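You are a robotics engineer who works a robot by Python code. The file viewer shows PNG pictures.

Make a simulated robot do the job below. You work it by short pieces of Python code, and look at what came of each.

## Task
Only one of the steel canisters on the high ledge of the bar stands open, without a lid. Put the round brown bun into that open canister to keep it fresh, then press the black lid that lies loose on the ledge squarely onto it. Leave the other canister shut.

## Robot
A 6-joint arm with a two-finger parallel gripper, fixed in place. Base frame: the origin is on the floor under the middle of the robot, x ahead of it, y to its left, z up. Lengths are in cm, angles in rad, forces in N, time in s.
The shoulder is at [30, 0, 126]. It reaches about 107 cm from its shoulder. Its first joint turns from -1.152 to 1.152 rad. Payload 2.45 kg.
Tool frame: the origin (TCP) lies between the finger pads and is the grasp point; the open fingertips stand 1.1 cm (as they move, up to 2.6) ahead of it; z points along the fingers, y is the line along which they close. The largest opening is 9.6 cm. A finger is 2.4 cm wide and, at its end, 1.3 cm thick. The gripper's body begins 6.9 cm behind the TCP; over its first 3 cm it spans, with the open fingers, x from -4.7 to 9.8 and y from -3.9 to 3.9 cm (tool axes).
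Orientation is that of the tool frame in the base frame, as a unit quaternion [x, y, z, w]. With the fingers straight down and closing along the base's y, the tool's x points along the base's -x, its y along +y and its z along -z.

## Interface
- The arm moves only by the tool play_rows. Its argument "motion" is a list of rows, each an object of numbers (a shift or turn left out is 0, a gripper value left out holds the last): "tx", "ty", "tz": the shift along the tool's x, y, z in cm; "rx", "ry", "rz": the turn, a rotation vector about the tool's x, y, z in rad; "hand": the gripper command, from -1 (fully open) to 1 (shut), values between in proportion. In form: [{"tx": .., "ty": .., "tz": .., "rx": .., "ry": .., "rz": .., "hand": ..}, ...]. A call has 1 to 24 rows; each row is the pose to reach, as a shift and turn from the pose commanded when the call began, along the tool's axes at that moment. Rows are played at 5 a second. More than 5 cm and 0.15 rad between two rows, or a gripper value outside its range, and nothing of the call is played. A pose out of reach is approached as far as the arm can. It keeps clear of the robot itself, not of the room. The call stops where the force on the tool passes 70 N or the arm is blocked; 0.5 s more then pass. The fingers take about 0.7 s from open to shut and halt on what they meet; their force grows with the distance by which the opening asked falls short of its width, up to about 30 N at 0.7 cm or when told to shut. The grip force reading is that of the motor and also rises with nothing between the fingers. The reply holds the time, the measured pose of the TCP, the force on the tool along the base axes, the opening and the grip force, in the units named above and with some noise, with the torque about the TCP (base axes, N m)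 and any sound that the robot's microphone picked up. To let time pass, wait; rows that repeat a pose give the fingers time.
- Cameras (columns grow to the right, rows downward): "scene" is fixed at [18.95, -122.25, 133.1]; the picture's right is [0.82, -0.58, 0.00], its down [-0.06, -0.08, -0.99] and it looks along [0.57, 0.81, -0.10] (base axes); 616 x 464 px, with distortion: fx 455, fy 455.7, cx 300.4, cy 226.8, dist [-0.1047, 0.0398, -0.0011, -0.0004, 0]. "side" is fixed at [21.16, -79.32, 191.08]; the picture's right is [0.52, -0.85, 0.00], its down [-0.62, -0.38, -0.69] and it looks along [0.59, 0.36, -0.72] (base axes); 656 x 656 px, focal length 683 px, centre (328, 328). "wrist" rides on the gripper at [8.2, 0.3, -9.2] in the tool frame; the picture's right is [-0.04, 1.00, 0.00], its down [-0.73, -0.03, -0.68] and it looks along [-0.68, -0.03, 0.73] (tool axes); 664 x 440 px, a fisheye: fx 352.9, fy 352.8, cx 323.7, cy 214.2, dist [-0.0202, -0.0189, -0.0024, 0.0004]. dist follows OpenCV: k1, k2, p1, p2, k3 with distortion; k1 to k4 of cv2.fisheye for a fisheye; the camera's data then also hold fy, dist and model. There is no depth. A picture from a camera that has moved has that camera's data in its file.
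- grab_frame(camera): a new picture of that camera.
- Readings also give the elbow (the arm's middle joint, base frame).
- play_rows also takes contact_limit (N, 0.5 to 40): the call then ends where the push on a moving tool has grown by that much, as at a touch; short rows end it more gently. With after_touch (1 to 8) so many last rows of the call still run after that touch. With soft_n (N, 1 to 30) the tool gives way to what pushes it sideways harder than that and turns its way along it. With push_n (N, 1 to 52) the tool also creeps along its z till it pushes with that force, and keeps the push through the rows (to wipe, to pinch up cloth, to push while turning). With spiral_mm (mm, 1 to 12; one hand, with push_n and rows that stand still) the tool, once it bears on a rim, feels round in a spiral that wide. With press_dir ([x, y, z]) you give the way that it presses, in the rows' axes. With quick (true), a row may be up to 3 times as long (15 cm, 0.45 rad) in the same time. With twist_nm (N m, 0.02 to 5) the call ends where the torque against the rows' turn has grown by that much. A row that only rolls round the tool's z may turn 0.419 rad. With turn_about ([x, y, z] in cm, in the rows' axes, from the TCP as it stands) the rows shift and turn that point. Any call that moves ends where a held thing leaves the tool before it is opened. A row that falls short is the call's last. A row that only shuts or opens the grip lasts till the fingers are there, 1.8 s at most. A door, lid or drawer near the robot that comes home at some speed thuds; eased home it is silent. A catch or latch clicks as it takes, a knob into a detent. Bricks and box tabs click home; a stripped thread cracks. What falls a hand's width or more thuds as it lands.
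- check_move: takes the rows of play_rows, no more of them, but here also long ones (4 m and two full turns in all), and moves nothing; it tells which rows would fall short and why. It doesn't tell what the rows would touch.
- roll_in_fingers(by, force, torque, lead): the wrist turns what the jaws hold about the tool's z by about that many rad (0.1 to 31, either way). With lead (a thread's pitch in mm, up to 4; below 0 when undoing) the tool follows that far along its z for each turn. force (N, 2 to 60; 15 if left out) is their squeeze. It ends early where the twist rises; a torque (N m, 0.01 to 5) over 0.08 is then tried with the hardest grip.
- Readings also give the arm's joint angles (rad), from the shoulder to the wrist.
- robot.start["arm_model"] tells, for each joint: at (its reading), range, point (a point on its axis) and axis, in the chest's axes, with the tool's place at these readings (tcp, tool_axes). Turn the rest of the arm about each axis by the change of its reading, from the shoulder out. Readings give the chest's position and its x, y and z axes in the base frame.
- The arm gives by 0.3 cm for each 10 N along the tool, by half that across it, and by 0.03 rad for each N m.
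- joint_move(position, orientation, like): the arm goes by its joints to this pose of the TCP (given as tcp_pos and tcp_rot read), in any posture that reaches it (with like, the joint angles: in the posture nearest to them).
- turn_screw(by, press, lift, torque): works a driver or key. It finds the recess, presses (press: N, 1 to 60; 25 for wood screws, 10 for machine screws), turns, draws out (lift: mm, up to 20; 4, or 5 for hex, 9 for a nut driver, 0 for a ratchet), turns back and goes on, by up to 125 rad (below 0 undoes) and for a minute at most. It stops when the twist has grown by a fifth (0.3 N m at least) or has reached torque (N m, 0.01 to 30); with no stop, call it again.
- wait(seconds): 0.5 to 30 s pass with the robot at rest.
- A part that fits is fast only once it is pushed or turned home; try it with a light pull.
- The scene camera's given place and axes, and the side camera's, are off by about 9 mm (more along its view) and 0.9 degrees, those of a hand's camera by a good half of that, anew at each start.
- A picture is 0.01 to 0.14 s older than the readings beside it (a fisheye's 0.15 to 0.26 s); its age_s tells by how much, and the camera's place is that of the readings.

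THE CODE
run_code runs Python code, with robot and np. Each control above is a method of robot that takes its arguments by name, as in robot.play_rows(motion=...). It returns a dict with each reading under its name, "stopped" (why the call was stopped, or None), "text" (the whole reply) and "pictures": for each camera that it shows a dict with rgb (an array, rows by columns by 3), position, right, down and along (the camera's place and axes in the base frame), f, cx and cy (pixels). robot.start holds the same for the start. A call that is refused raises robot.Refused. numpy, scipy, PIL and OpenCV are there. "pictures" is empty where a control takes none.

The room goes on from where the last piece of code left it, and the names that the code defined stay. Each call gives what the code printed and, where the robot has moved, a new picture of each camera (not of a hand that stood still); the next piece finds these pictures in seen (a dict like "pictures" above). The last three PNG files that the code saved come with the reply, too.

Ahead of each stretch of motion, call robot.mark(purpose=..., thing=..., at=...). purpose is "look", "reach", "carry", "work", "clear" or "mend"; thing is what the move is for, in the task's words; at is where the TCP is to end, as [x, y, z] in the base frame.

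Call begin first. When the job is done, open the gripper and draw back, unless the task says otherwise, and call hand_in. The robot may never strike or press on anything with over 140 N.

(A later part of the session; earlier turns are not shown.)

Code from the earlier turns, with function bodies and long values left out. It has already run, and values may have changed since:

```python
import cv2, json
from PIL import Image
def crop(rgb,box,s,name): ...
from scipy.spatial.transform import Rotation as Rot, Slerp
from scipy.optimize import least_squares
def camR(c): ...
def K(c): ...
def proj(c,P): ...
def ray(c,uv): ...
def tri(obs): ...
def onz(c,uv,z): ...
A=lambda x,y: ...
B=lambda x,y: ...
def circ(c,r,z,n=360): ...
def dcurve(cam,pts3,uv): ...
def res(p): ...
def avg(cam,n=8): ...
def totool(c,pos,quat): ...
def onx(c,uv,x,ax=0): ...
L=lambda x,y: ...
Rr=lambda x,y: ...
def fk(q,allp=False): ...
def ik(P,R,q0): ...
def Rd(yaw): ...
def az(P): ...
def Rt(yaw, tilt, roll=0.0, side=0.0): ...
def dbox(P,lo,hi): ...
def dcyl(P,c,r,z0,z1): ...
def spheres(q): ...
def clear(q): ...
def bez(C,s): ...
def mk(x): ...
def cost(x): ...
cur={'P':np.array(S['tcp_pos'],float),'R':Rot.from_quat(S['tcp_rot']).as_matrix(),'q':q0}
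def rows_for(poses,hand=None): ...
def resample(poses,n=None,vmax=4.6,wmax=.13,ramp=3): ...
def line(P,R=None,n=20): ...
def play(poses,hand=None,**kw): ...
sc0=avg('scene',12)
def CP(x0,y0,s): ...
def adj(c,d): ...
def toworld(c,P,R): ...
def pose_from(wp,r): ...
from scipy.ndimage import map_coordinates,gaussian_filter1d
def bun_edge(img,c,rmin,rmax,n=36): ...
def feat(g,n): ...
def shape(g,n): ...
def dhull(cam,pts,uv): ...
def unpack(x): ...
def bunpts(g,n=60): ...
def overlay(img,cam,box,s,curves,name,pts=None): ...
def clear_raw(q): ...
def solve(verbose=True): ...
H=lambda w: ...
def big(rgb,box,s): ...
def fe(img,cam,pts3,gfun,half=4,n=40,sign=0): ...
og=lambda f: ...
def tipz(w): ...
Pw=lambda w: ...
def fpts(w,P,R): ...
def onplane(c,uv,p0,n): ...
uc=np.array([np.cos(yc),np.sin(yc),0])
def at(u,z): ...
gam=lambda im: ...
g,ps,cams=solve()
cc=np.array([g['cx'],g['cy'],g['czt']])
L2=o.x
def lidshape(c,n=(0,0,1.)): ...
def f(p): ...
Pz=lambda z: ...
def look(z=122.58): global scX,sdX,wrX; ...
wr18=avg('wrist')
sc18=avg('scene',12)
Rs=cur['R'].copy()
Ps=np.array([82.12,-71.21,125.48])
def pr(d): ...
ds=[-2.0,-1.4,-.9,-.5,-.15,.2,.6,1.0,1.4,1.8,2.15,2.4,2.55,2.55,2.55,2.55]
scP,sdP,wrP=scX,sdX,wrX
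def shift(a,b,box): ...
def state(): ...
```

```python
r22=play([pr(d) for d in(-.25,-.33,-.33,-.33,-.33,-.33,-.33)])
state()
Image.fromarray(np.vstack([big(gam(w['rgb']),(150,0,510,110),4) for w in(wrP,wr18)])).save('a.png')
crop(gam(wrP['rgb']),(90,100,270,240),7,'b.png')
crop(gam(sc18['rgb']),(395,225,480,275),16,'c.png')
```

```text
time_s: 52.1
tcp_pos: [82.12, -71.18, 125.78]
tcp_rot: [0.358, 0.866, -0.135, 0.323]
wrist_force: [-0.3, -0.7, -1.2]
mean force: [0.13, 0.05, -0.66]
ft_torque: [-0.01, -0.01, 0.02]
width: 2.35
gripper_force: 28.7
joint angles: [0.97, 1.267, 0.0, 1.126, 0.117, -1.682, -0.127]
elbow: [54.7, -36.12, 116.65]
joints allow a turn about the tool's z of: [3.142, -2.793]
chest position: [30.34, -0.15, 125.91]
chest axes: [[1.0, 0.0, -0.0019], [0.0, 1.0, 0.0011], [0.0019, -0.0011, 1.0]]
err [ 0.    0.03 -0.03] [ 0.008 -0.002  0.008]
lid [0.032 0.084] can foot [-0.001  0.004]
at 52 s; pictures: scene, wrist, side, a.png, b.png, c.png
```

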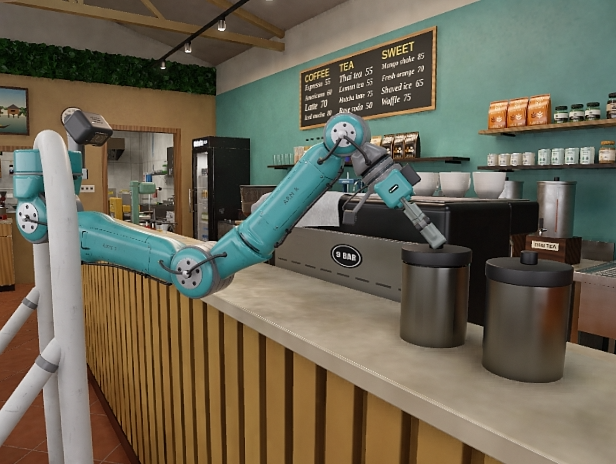

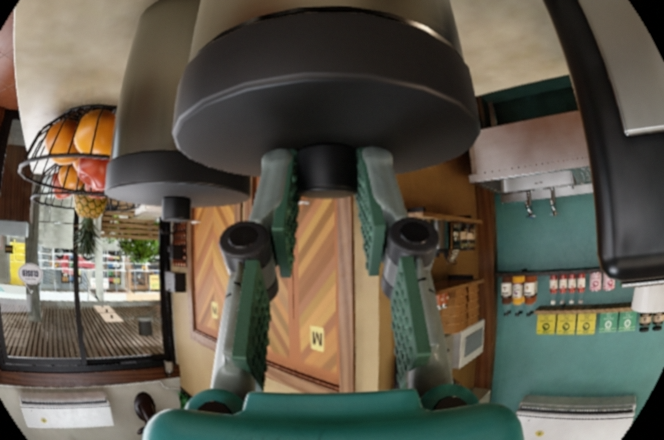

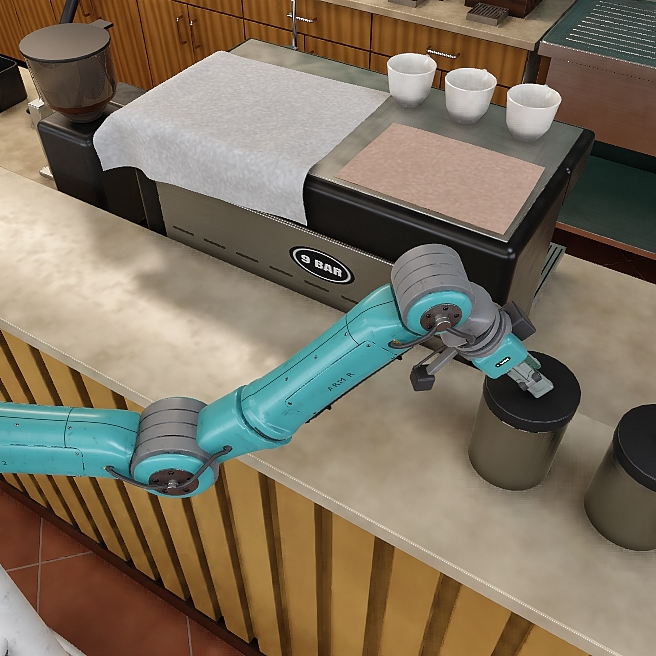

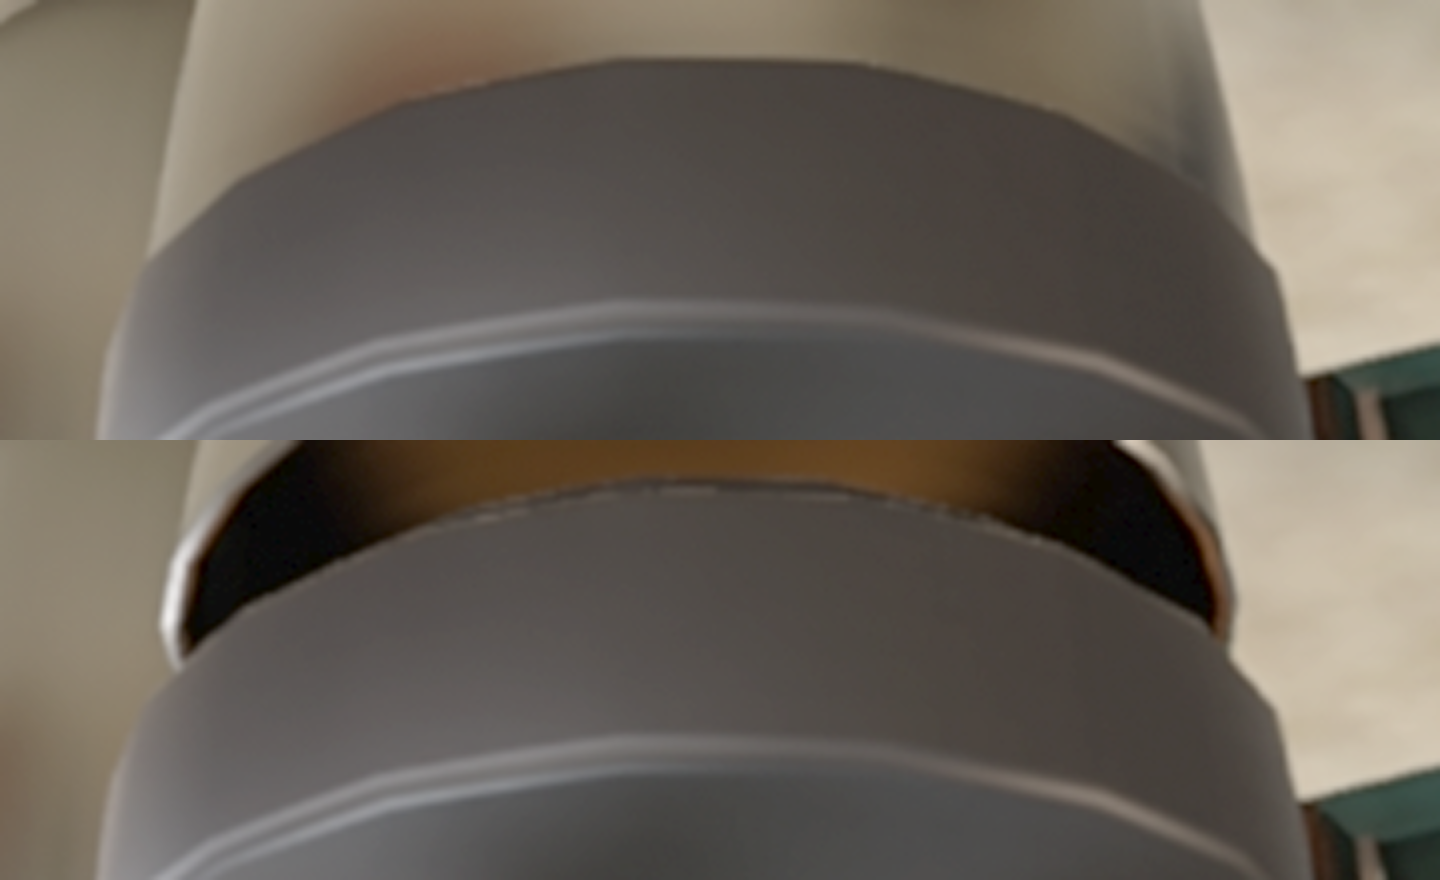

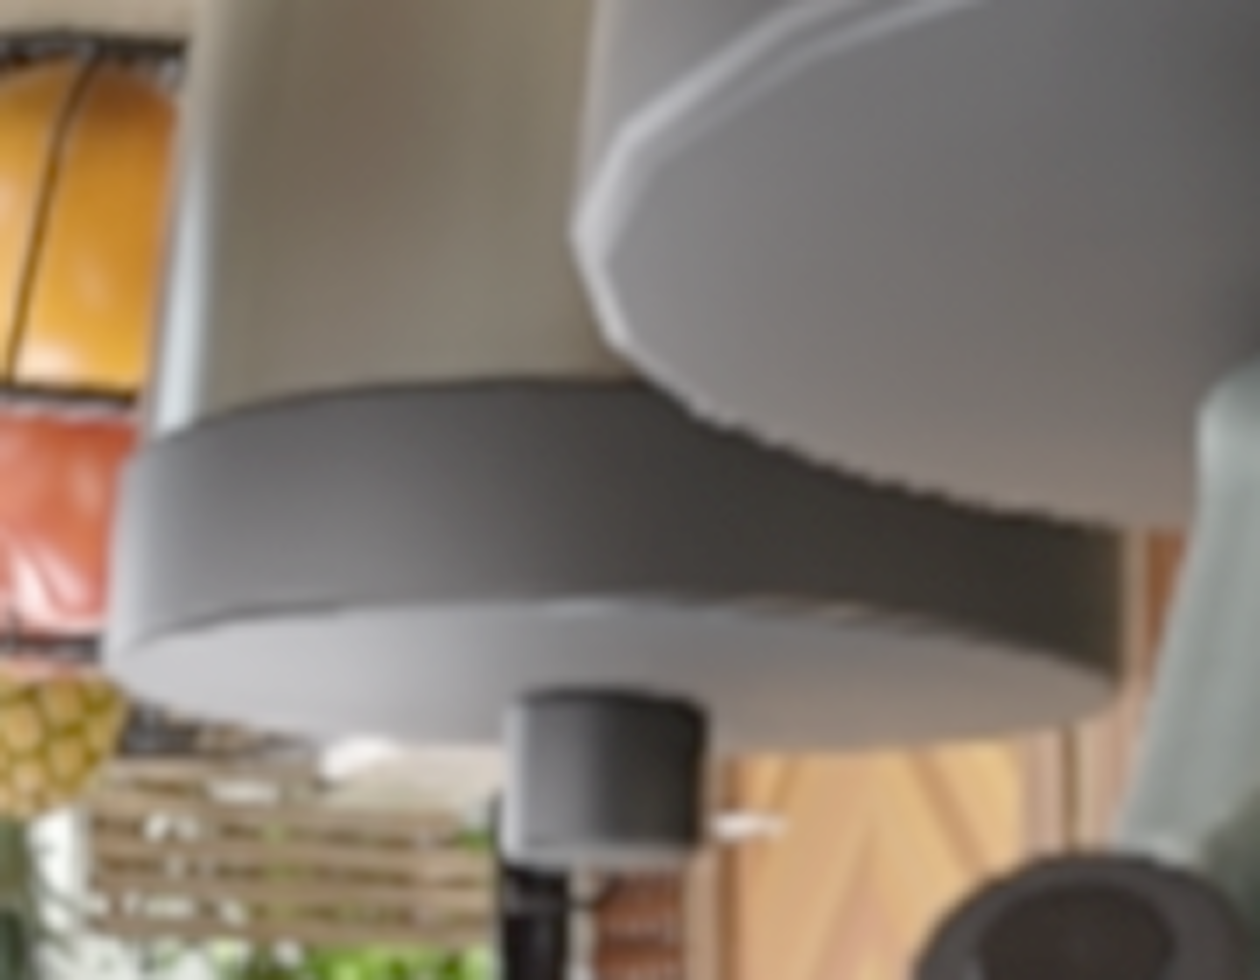

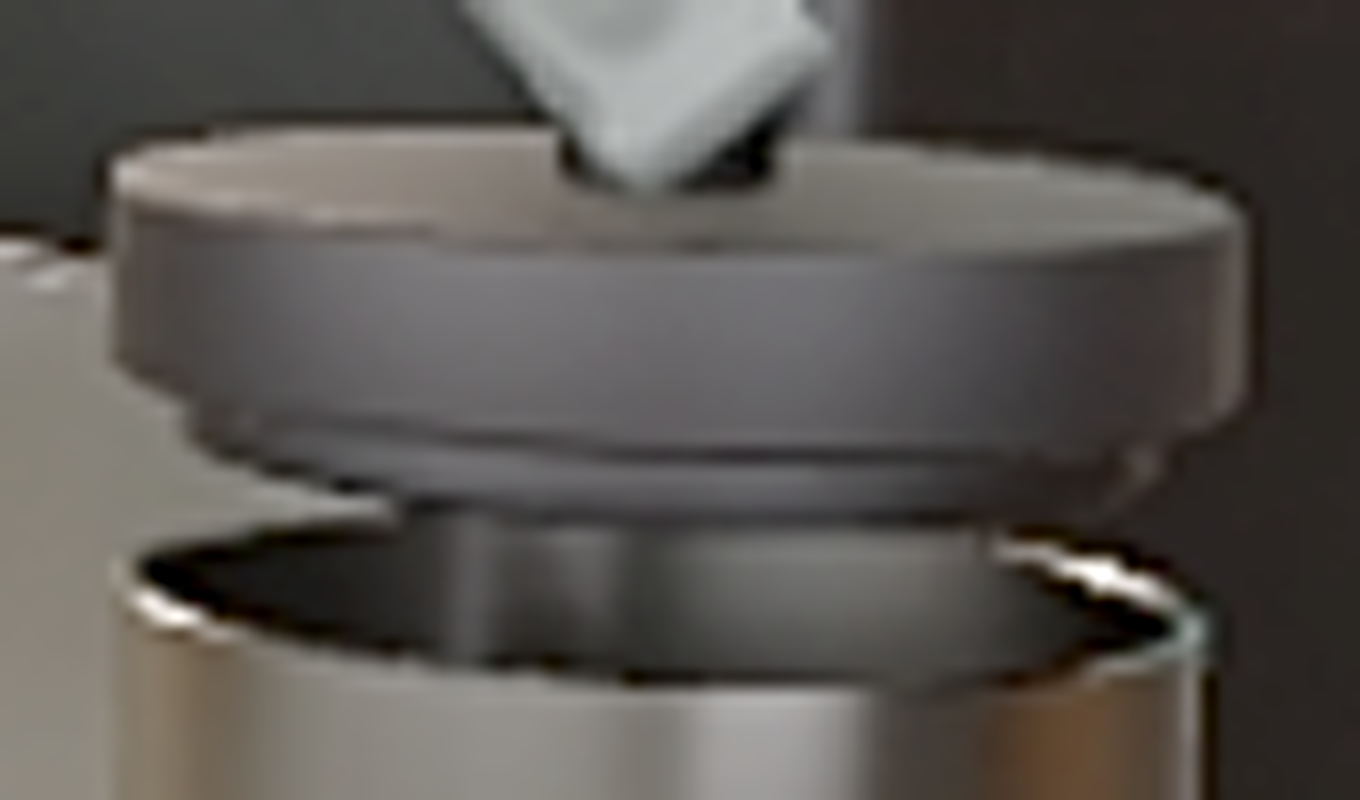

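```python
lin=lambda im:(im.astype(float)/255)**2.2
def prof(img,cam,c,r,ang,zs):
    G=img.astype(float).mean(2);out=[]
    for a in ang:
        p=proj(cam,np.c_[np.full(len(zs),c[0]+r*np.cos(a)),np.full(len(zs),c[1]+r*np.sin(a)),zs]);out.append(map_coordinates(G,[p[:,1],p[:,0]],order=3))
    return np.array(out)
def edgez(img,cam,c,r,z0,z1,da=(-.1,.45)):
    a0=np.arctan2(cam['position'][1]-c[1],cam['position'][0]-c[0]);zs=np.arange(z0,z1,.01)
    v=prof(img,cam,c,r,a0+np.linspace(*da,40),zs).mean(0);d=np.abs(gaussian_filter1d(v,5,order=1));return round(float(zs[d.argmax()]),2)
for nm,im,c in[('ours pressed',scP,cc),('ours open',sc18,cc),('other',scP,L2)]:
    print(nm,'steel/black edge',edgez(im['rgb'],cams['sc'],c,5.74 if 'open' in nm else 5.9,120.1,121.2),'top edge',edgez(im['rgb'],cams['sc'],c,5.9,122.3,123.1,(.5,.9)),edgez(im['rgb'],cams['sc'],c,5.9,122.3,123.1,(-.9,-.5)),'foot',edgez(im['rgb'],cams['sc'],c,5.74,106.4,107.8))
# centring: radial edge positions left and right, lid against body
def side_edges(img,cam,c,z0,z1):
    d=np.array([c[0],c[1]])-cam['position'][:2];D=np.linalg.norm(d);a0=np.arctan2(-d[1],-d[0]);G=lin(img).mean(2);o=[]
    for s in(-1,1):
        a=a0+s*np.arccos(5.8/D);rs=np.arange(5.45,6.4,.01);V=[]
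        for z in np.linspace(z0,z1,25):
            p=proj(cam,np.c_[c[0]+rs*np.cos(a),c[1]+rs*np.sin(a),np.full(len(rs),z)]);V.append(map_coordinates(G,[p[:,1],p[:,0]],order=3))
        dd=np.abs(gaussian_filter1d(np.mean(V,0),5,order=1));o.append(round(float(rs[dd.argmax()]),2))
    return o
for cn_,im in(('sc',scP),('sd',sdP)):
    print(cn_,'lid',side_edges(im['rgb'],cams[cn_],cc,121,122.3),'body',side_edges(im['rgb'],cams[cn_],cc,116,120),side_edges(im['rgb'],cams[cn_],cc,108,111))
print('other lid',side_edges(scP['rgb'],cams['sc'],L2,121,122.3),'body',side_edges(scP['rgb'],cams['sc'],L2,116,120))
crop(gam(scP['rgb']),(392,238,484,285),15,'a.png');crop(gam(scP['rgb']),(478,244,582,300),13,'b.png')
```

```text
ours pressed steel/black edge 120.63 top edge 122.75 122.71 foot 107.14
ours open steel/black edge 120.61 top edge 123.01 122.37 foot 107.14
other steel/black edge 120.69 top edge 122.9 122.7 foot 107.2
sc lid [5.99, 6.01] body [5.7, 5.79] [5.73, 5.79]
sd lid [5.9, 5.98] body [5.73, 5.81] [5.57, 5.7]
other lid [6.06, 5.91] body [5.75, 6.25]
at 52 s; pictures: a.png, b.png
```

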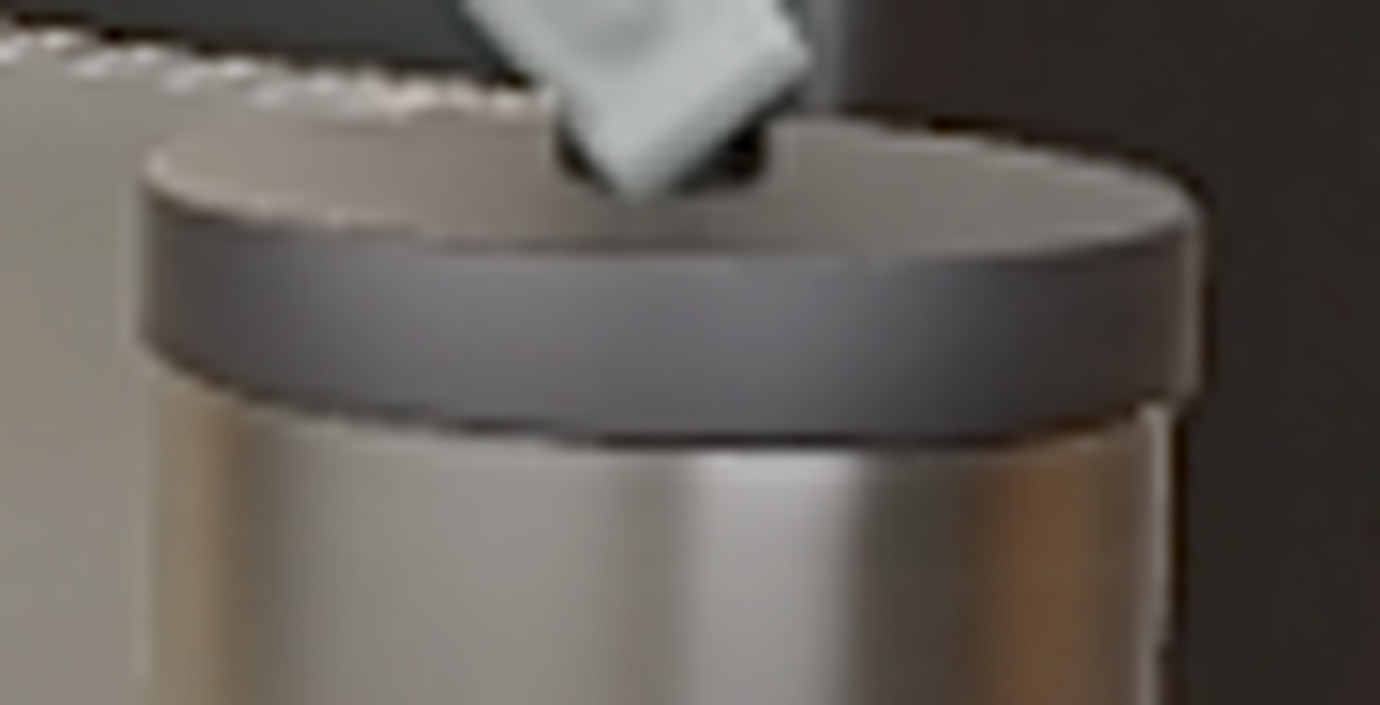

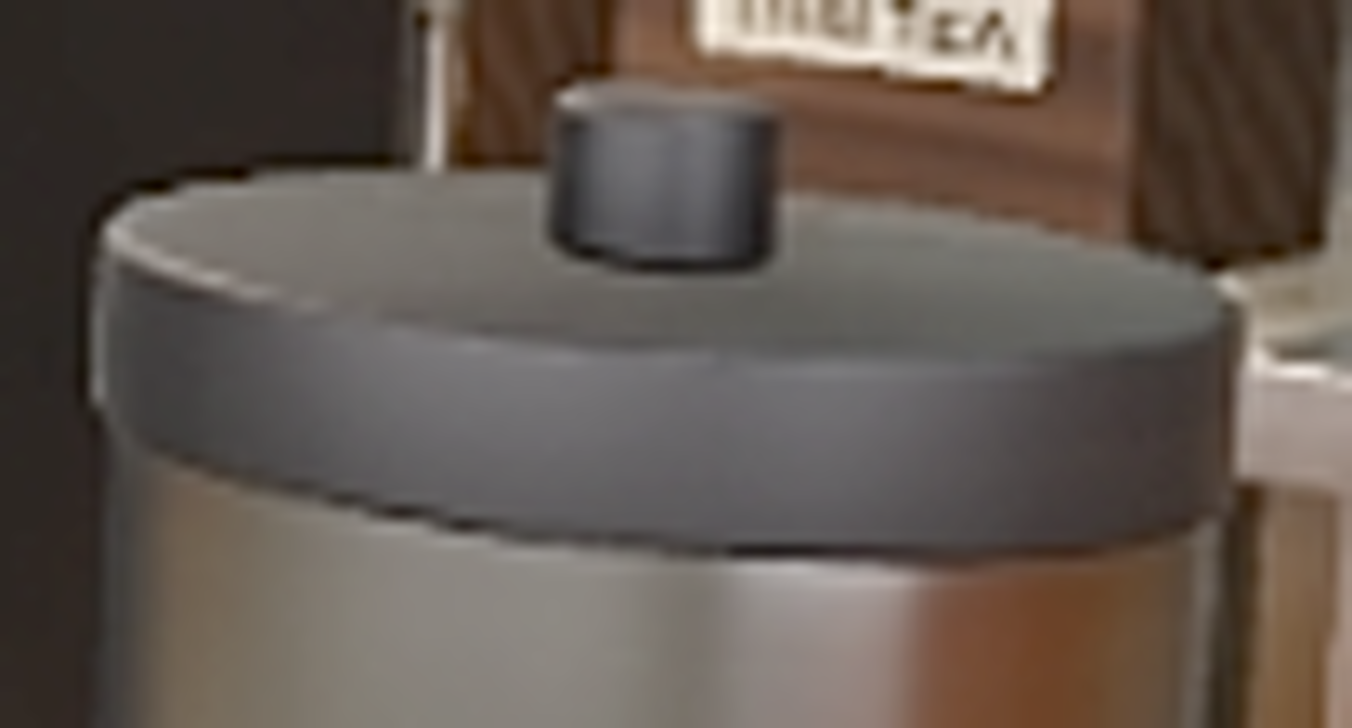

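```python
robot.mark(purpose='mend',thing='black lid',at=[float(v) for v in Ps+[0,0,2.3]])
r=play([pr(d) for d in(-.8,-1.7,-2.3)])
robot.mark(purpose='work',thing='black lid',at=[float(v) for v in Ps])
r23=play([pr(d) for d in[-1.9,-1.3,-.8,-.4,-.05,.35,.8,1.3,1.8,2.2,2.5,2.55,2.55,2.55]])
state()
```

```text
time_s: 53.2
tcp_pos: [82.02, -71.22, 127.8]
tcp_rot: [0.359, 0.865, -0.136, 0.323]
wrist_force: [-0.5, 0.3, -0.3]
ft_torque: [0.03, 0.0, 0.02]
width: 2.35
gripper_force: 29.1
joint angles: [0.97, 1.304, 0.0, 1.1, 0.117, -1.695, -0.126]
elbow: [54.76, -36.46, 118.03]
joints allow a turn about the tool's z of: [3.142, -2.793]
chest position: [30.33, -0.16, 125.91]
chest axes: [[1.0, 0.0, -0.0019], [0.0, 1.0, 0.0011], [0.0019, -0.0011, 1.0]]
err [-0.1  -0.01  0.02] [ 0.007 -0.002  0.005]
time_s: 56.0
tcp_pos: [81.89, -71.17, 125.42]
tcp_rot: [0.358, 0.862, -0.139, 0.33]
wrist_force: [1.6, -2.3, 45.2]
mean force: [1.47, -2.02, 44.8]
ft_torque: [-0.12, -0.52, -0.01]
width: 2.35
gripper_force: 28.8
joint angles: [0.97, 1.253, 0.0, 1.136, 0.119, -1.665, -0.127]
elbow: [54.63, -35.88, 116.16]
joints allow a turn about the tool's z of: [3.142, -2.793]
chest position: [30.11, 0.03, 125.83]
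chest axes: [[1.0, 0.0, -0.0009], [0.0, 1.0, -0.0002], [0.0009, 0.0002, 1.0]]
err [-0.443  0.33   2.49 ] [-0.028 -0.033  0.005]
lid [0.02  0.007] can foot [-0.005  0.005]
at 56 s; pictures: scene, wrist, side
```

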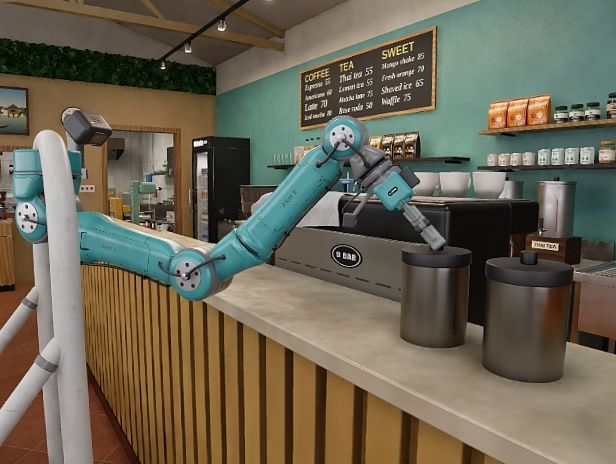

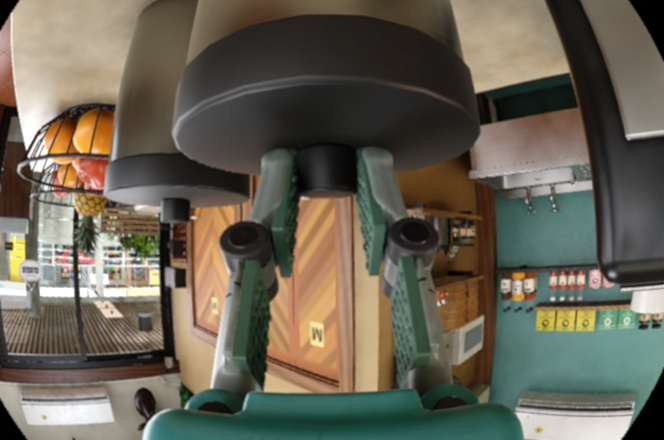

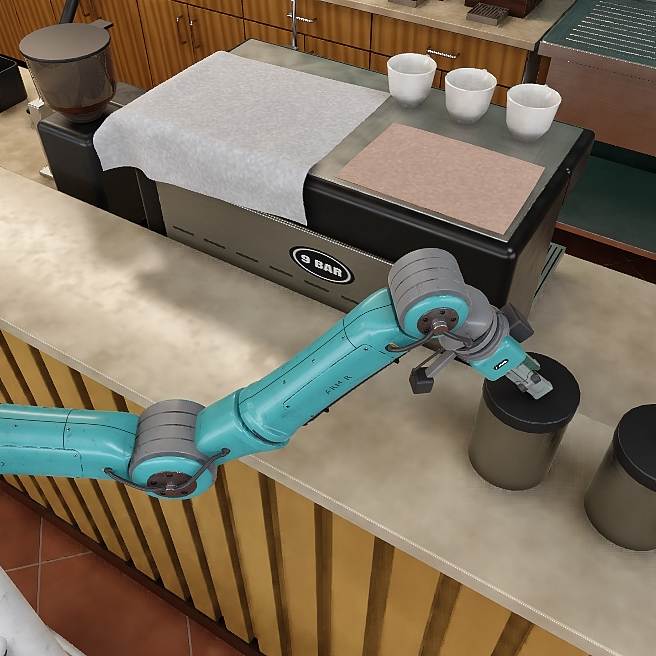

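```python
Pe=Ps+[0,0,9]-6*uc;Re=Rt(np.radians(-46),np.radians(44));q,e=ik(Pe,Re,cur['q']);print(q,e,clear(q));assert e<.05
robot.mark(purpose='clear',thing='black lid',at=[float(v) for v in Pe])
r=play([pr(d) for d in(2.1,1.5,.9,.45,.2,.2)],[1,1,1,1,1,H(5.5)])
if r['width']>4:
    r24=play(resample(line(Pe,Re),vmax=2.6),-1)
state();look(122.68)
for nm,im,c in[('ours',scX,cc),('other',scX,L2)]:
    print(nm,'edge',edgez(im['rgb'],cams['sc'],c,5.9,120.1,121.2),'top',edgez(im['rgb'],cams['sc'],c,5.9,122.3,123.1,(.5,.9)),edgez(im['rgb'],cams['sc'],c,5.9,122.3,123.1,(-.9,-.5)),'foot',edgez(im['rgb'],cams['sc'],c,5.74,106.4,107.8))
for cn_,im in(('sc',scX),('sd',sdX)):
    print(cn_,'lid',side_edges(im['rgb'],cams[cn_],cc,121,122.3),'body',side_edges(im['rgb'],cams[cn_],cc,116,120))
print('other canister moved',shift(sc0,scX,(480,248,578,386)))
```

```text
[ 0.971  1.301  0.     1.321  0.121 -1.859 -0.087] 1.667351686738615e-14 {'upper': 7.5, 'fore': 9.0, 'hand': 18.6, 'cam': 17.8, 'fing': 12.8}
time_s: 57.9
tcp_pos: [82.19, -71.27, 125.34]
tcp_rot: [0.36, 0.864, -0.137, 0.323]
wrist_force: [-0.2, -0.7, 0.8]
ft_torque: [0.03, -0.04, 0.01]
width: 5.45
gripper_force: 0.0
joint angles: [0.97, 1.257, 0.0, 1.134, 0.117, -1.677, -0.126]
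elbow: [54.83, -35.71, 116.24]
joints allow a turn about the tool's z of: [3.142, -2.793]
chest position: [30.26, -0.1, 126.04]
chest axes: [[1.0, 0.0, -0.0018], [0.0, 1.0, 0.001], [0.0018, -0.001, 1.0]]
err [ 0.053 -0.037  0.06 ] [ 0.003 -0.004  0.002]
time_s: 59.8
tcp_pos: [78.46, -66.37, 134.51]
tcp_rot: [0.362, 0.854, -0.144, 0.346]
wrist_force: [0.2, 0.1, -0.8]
ft_torque: [-0.04, 0.01, 0.01]
width: 9.55
gripper_force: 0.2
joint angles: [0.974, 1.3, 0.0, 1.335, 0.131, -1.869, -0.086]
elbow: [54.52, -36.15, 118.23]
joints allow a turn about the tool's z of: [2.967, -2.793]
chest position: [30.26, -0.1, 126.04]
chest axes: [[1.0, 0.0, -0.0018], [0.0, 1.0, 0.001], [0.0018, -0.001, 1.0]]
err [-0.107  0.005  0.03 ] [ 0.003 -0.003  0.003]
lid [-0.004  0.019] can foot [-0.014  0.015]
ours edge 120.64 top 122.77 122.72 foot 107.15
other edge 120.69 top 122.9 122.7 foot 107.2
sc lid [5.99, 6.01] body [5.7, 5.78]
sd lid [5.89, 5.97] body [5.74, 5.78]
other canister moved [-0.005 -0.002]
at 60 s; pictures: scene, wrist, side, a.png, b.png, c.png
```

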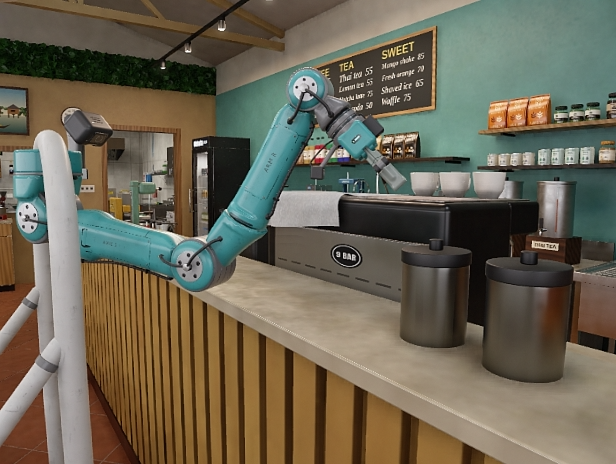

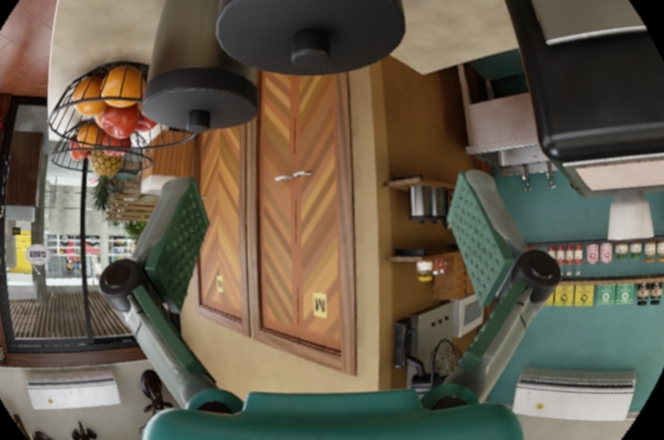

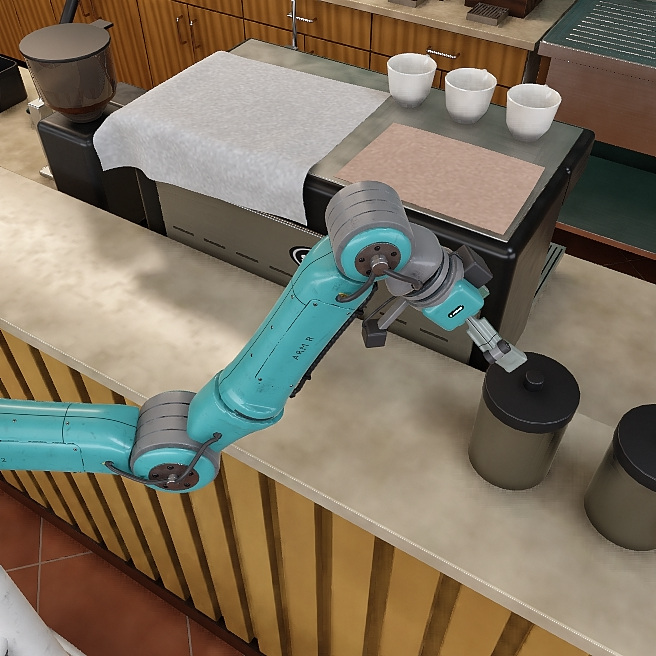

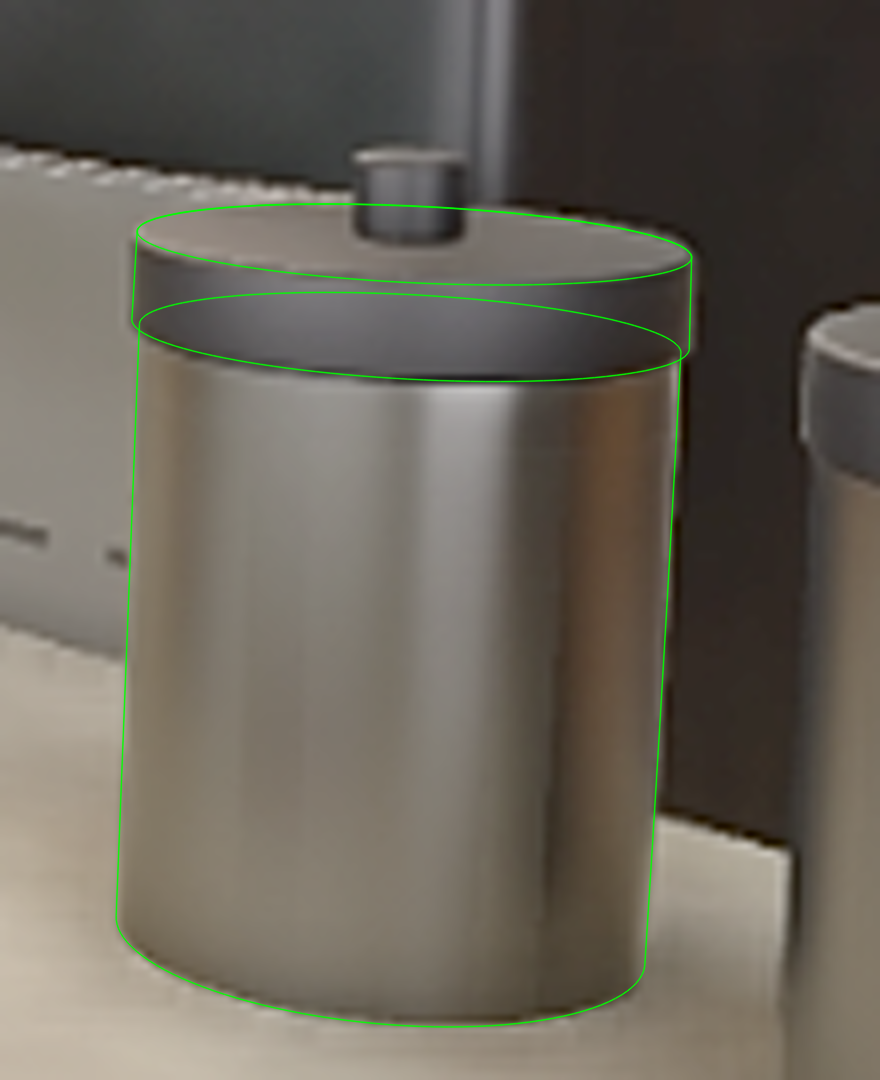

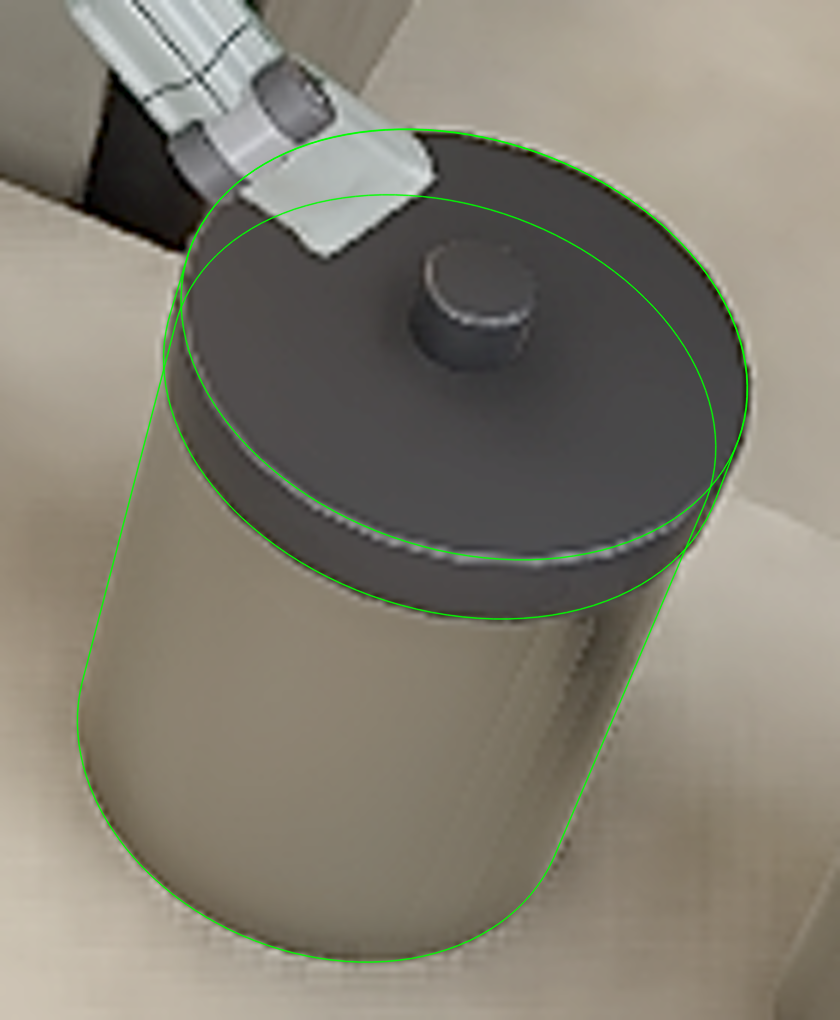

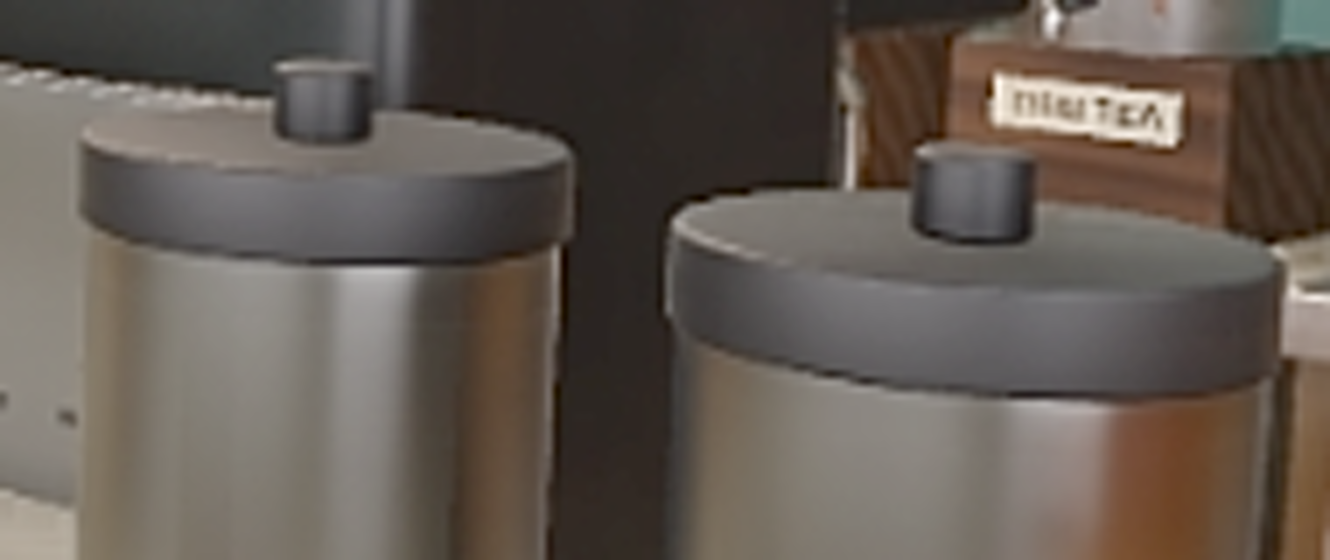

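Request:
hand_in()

```text
Handed in.
```

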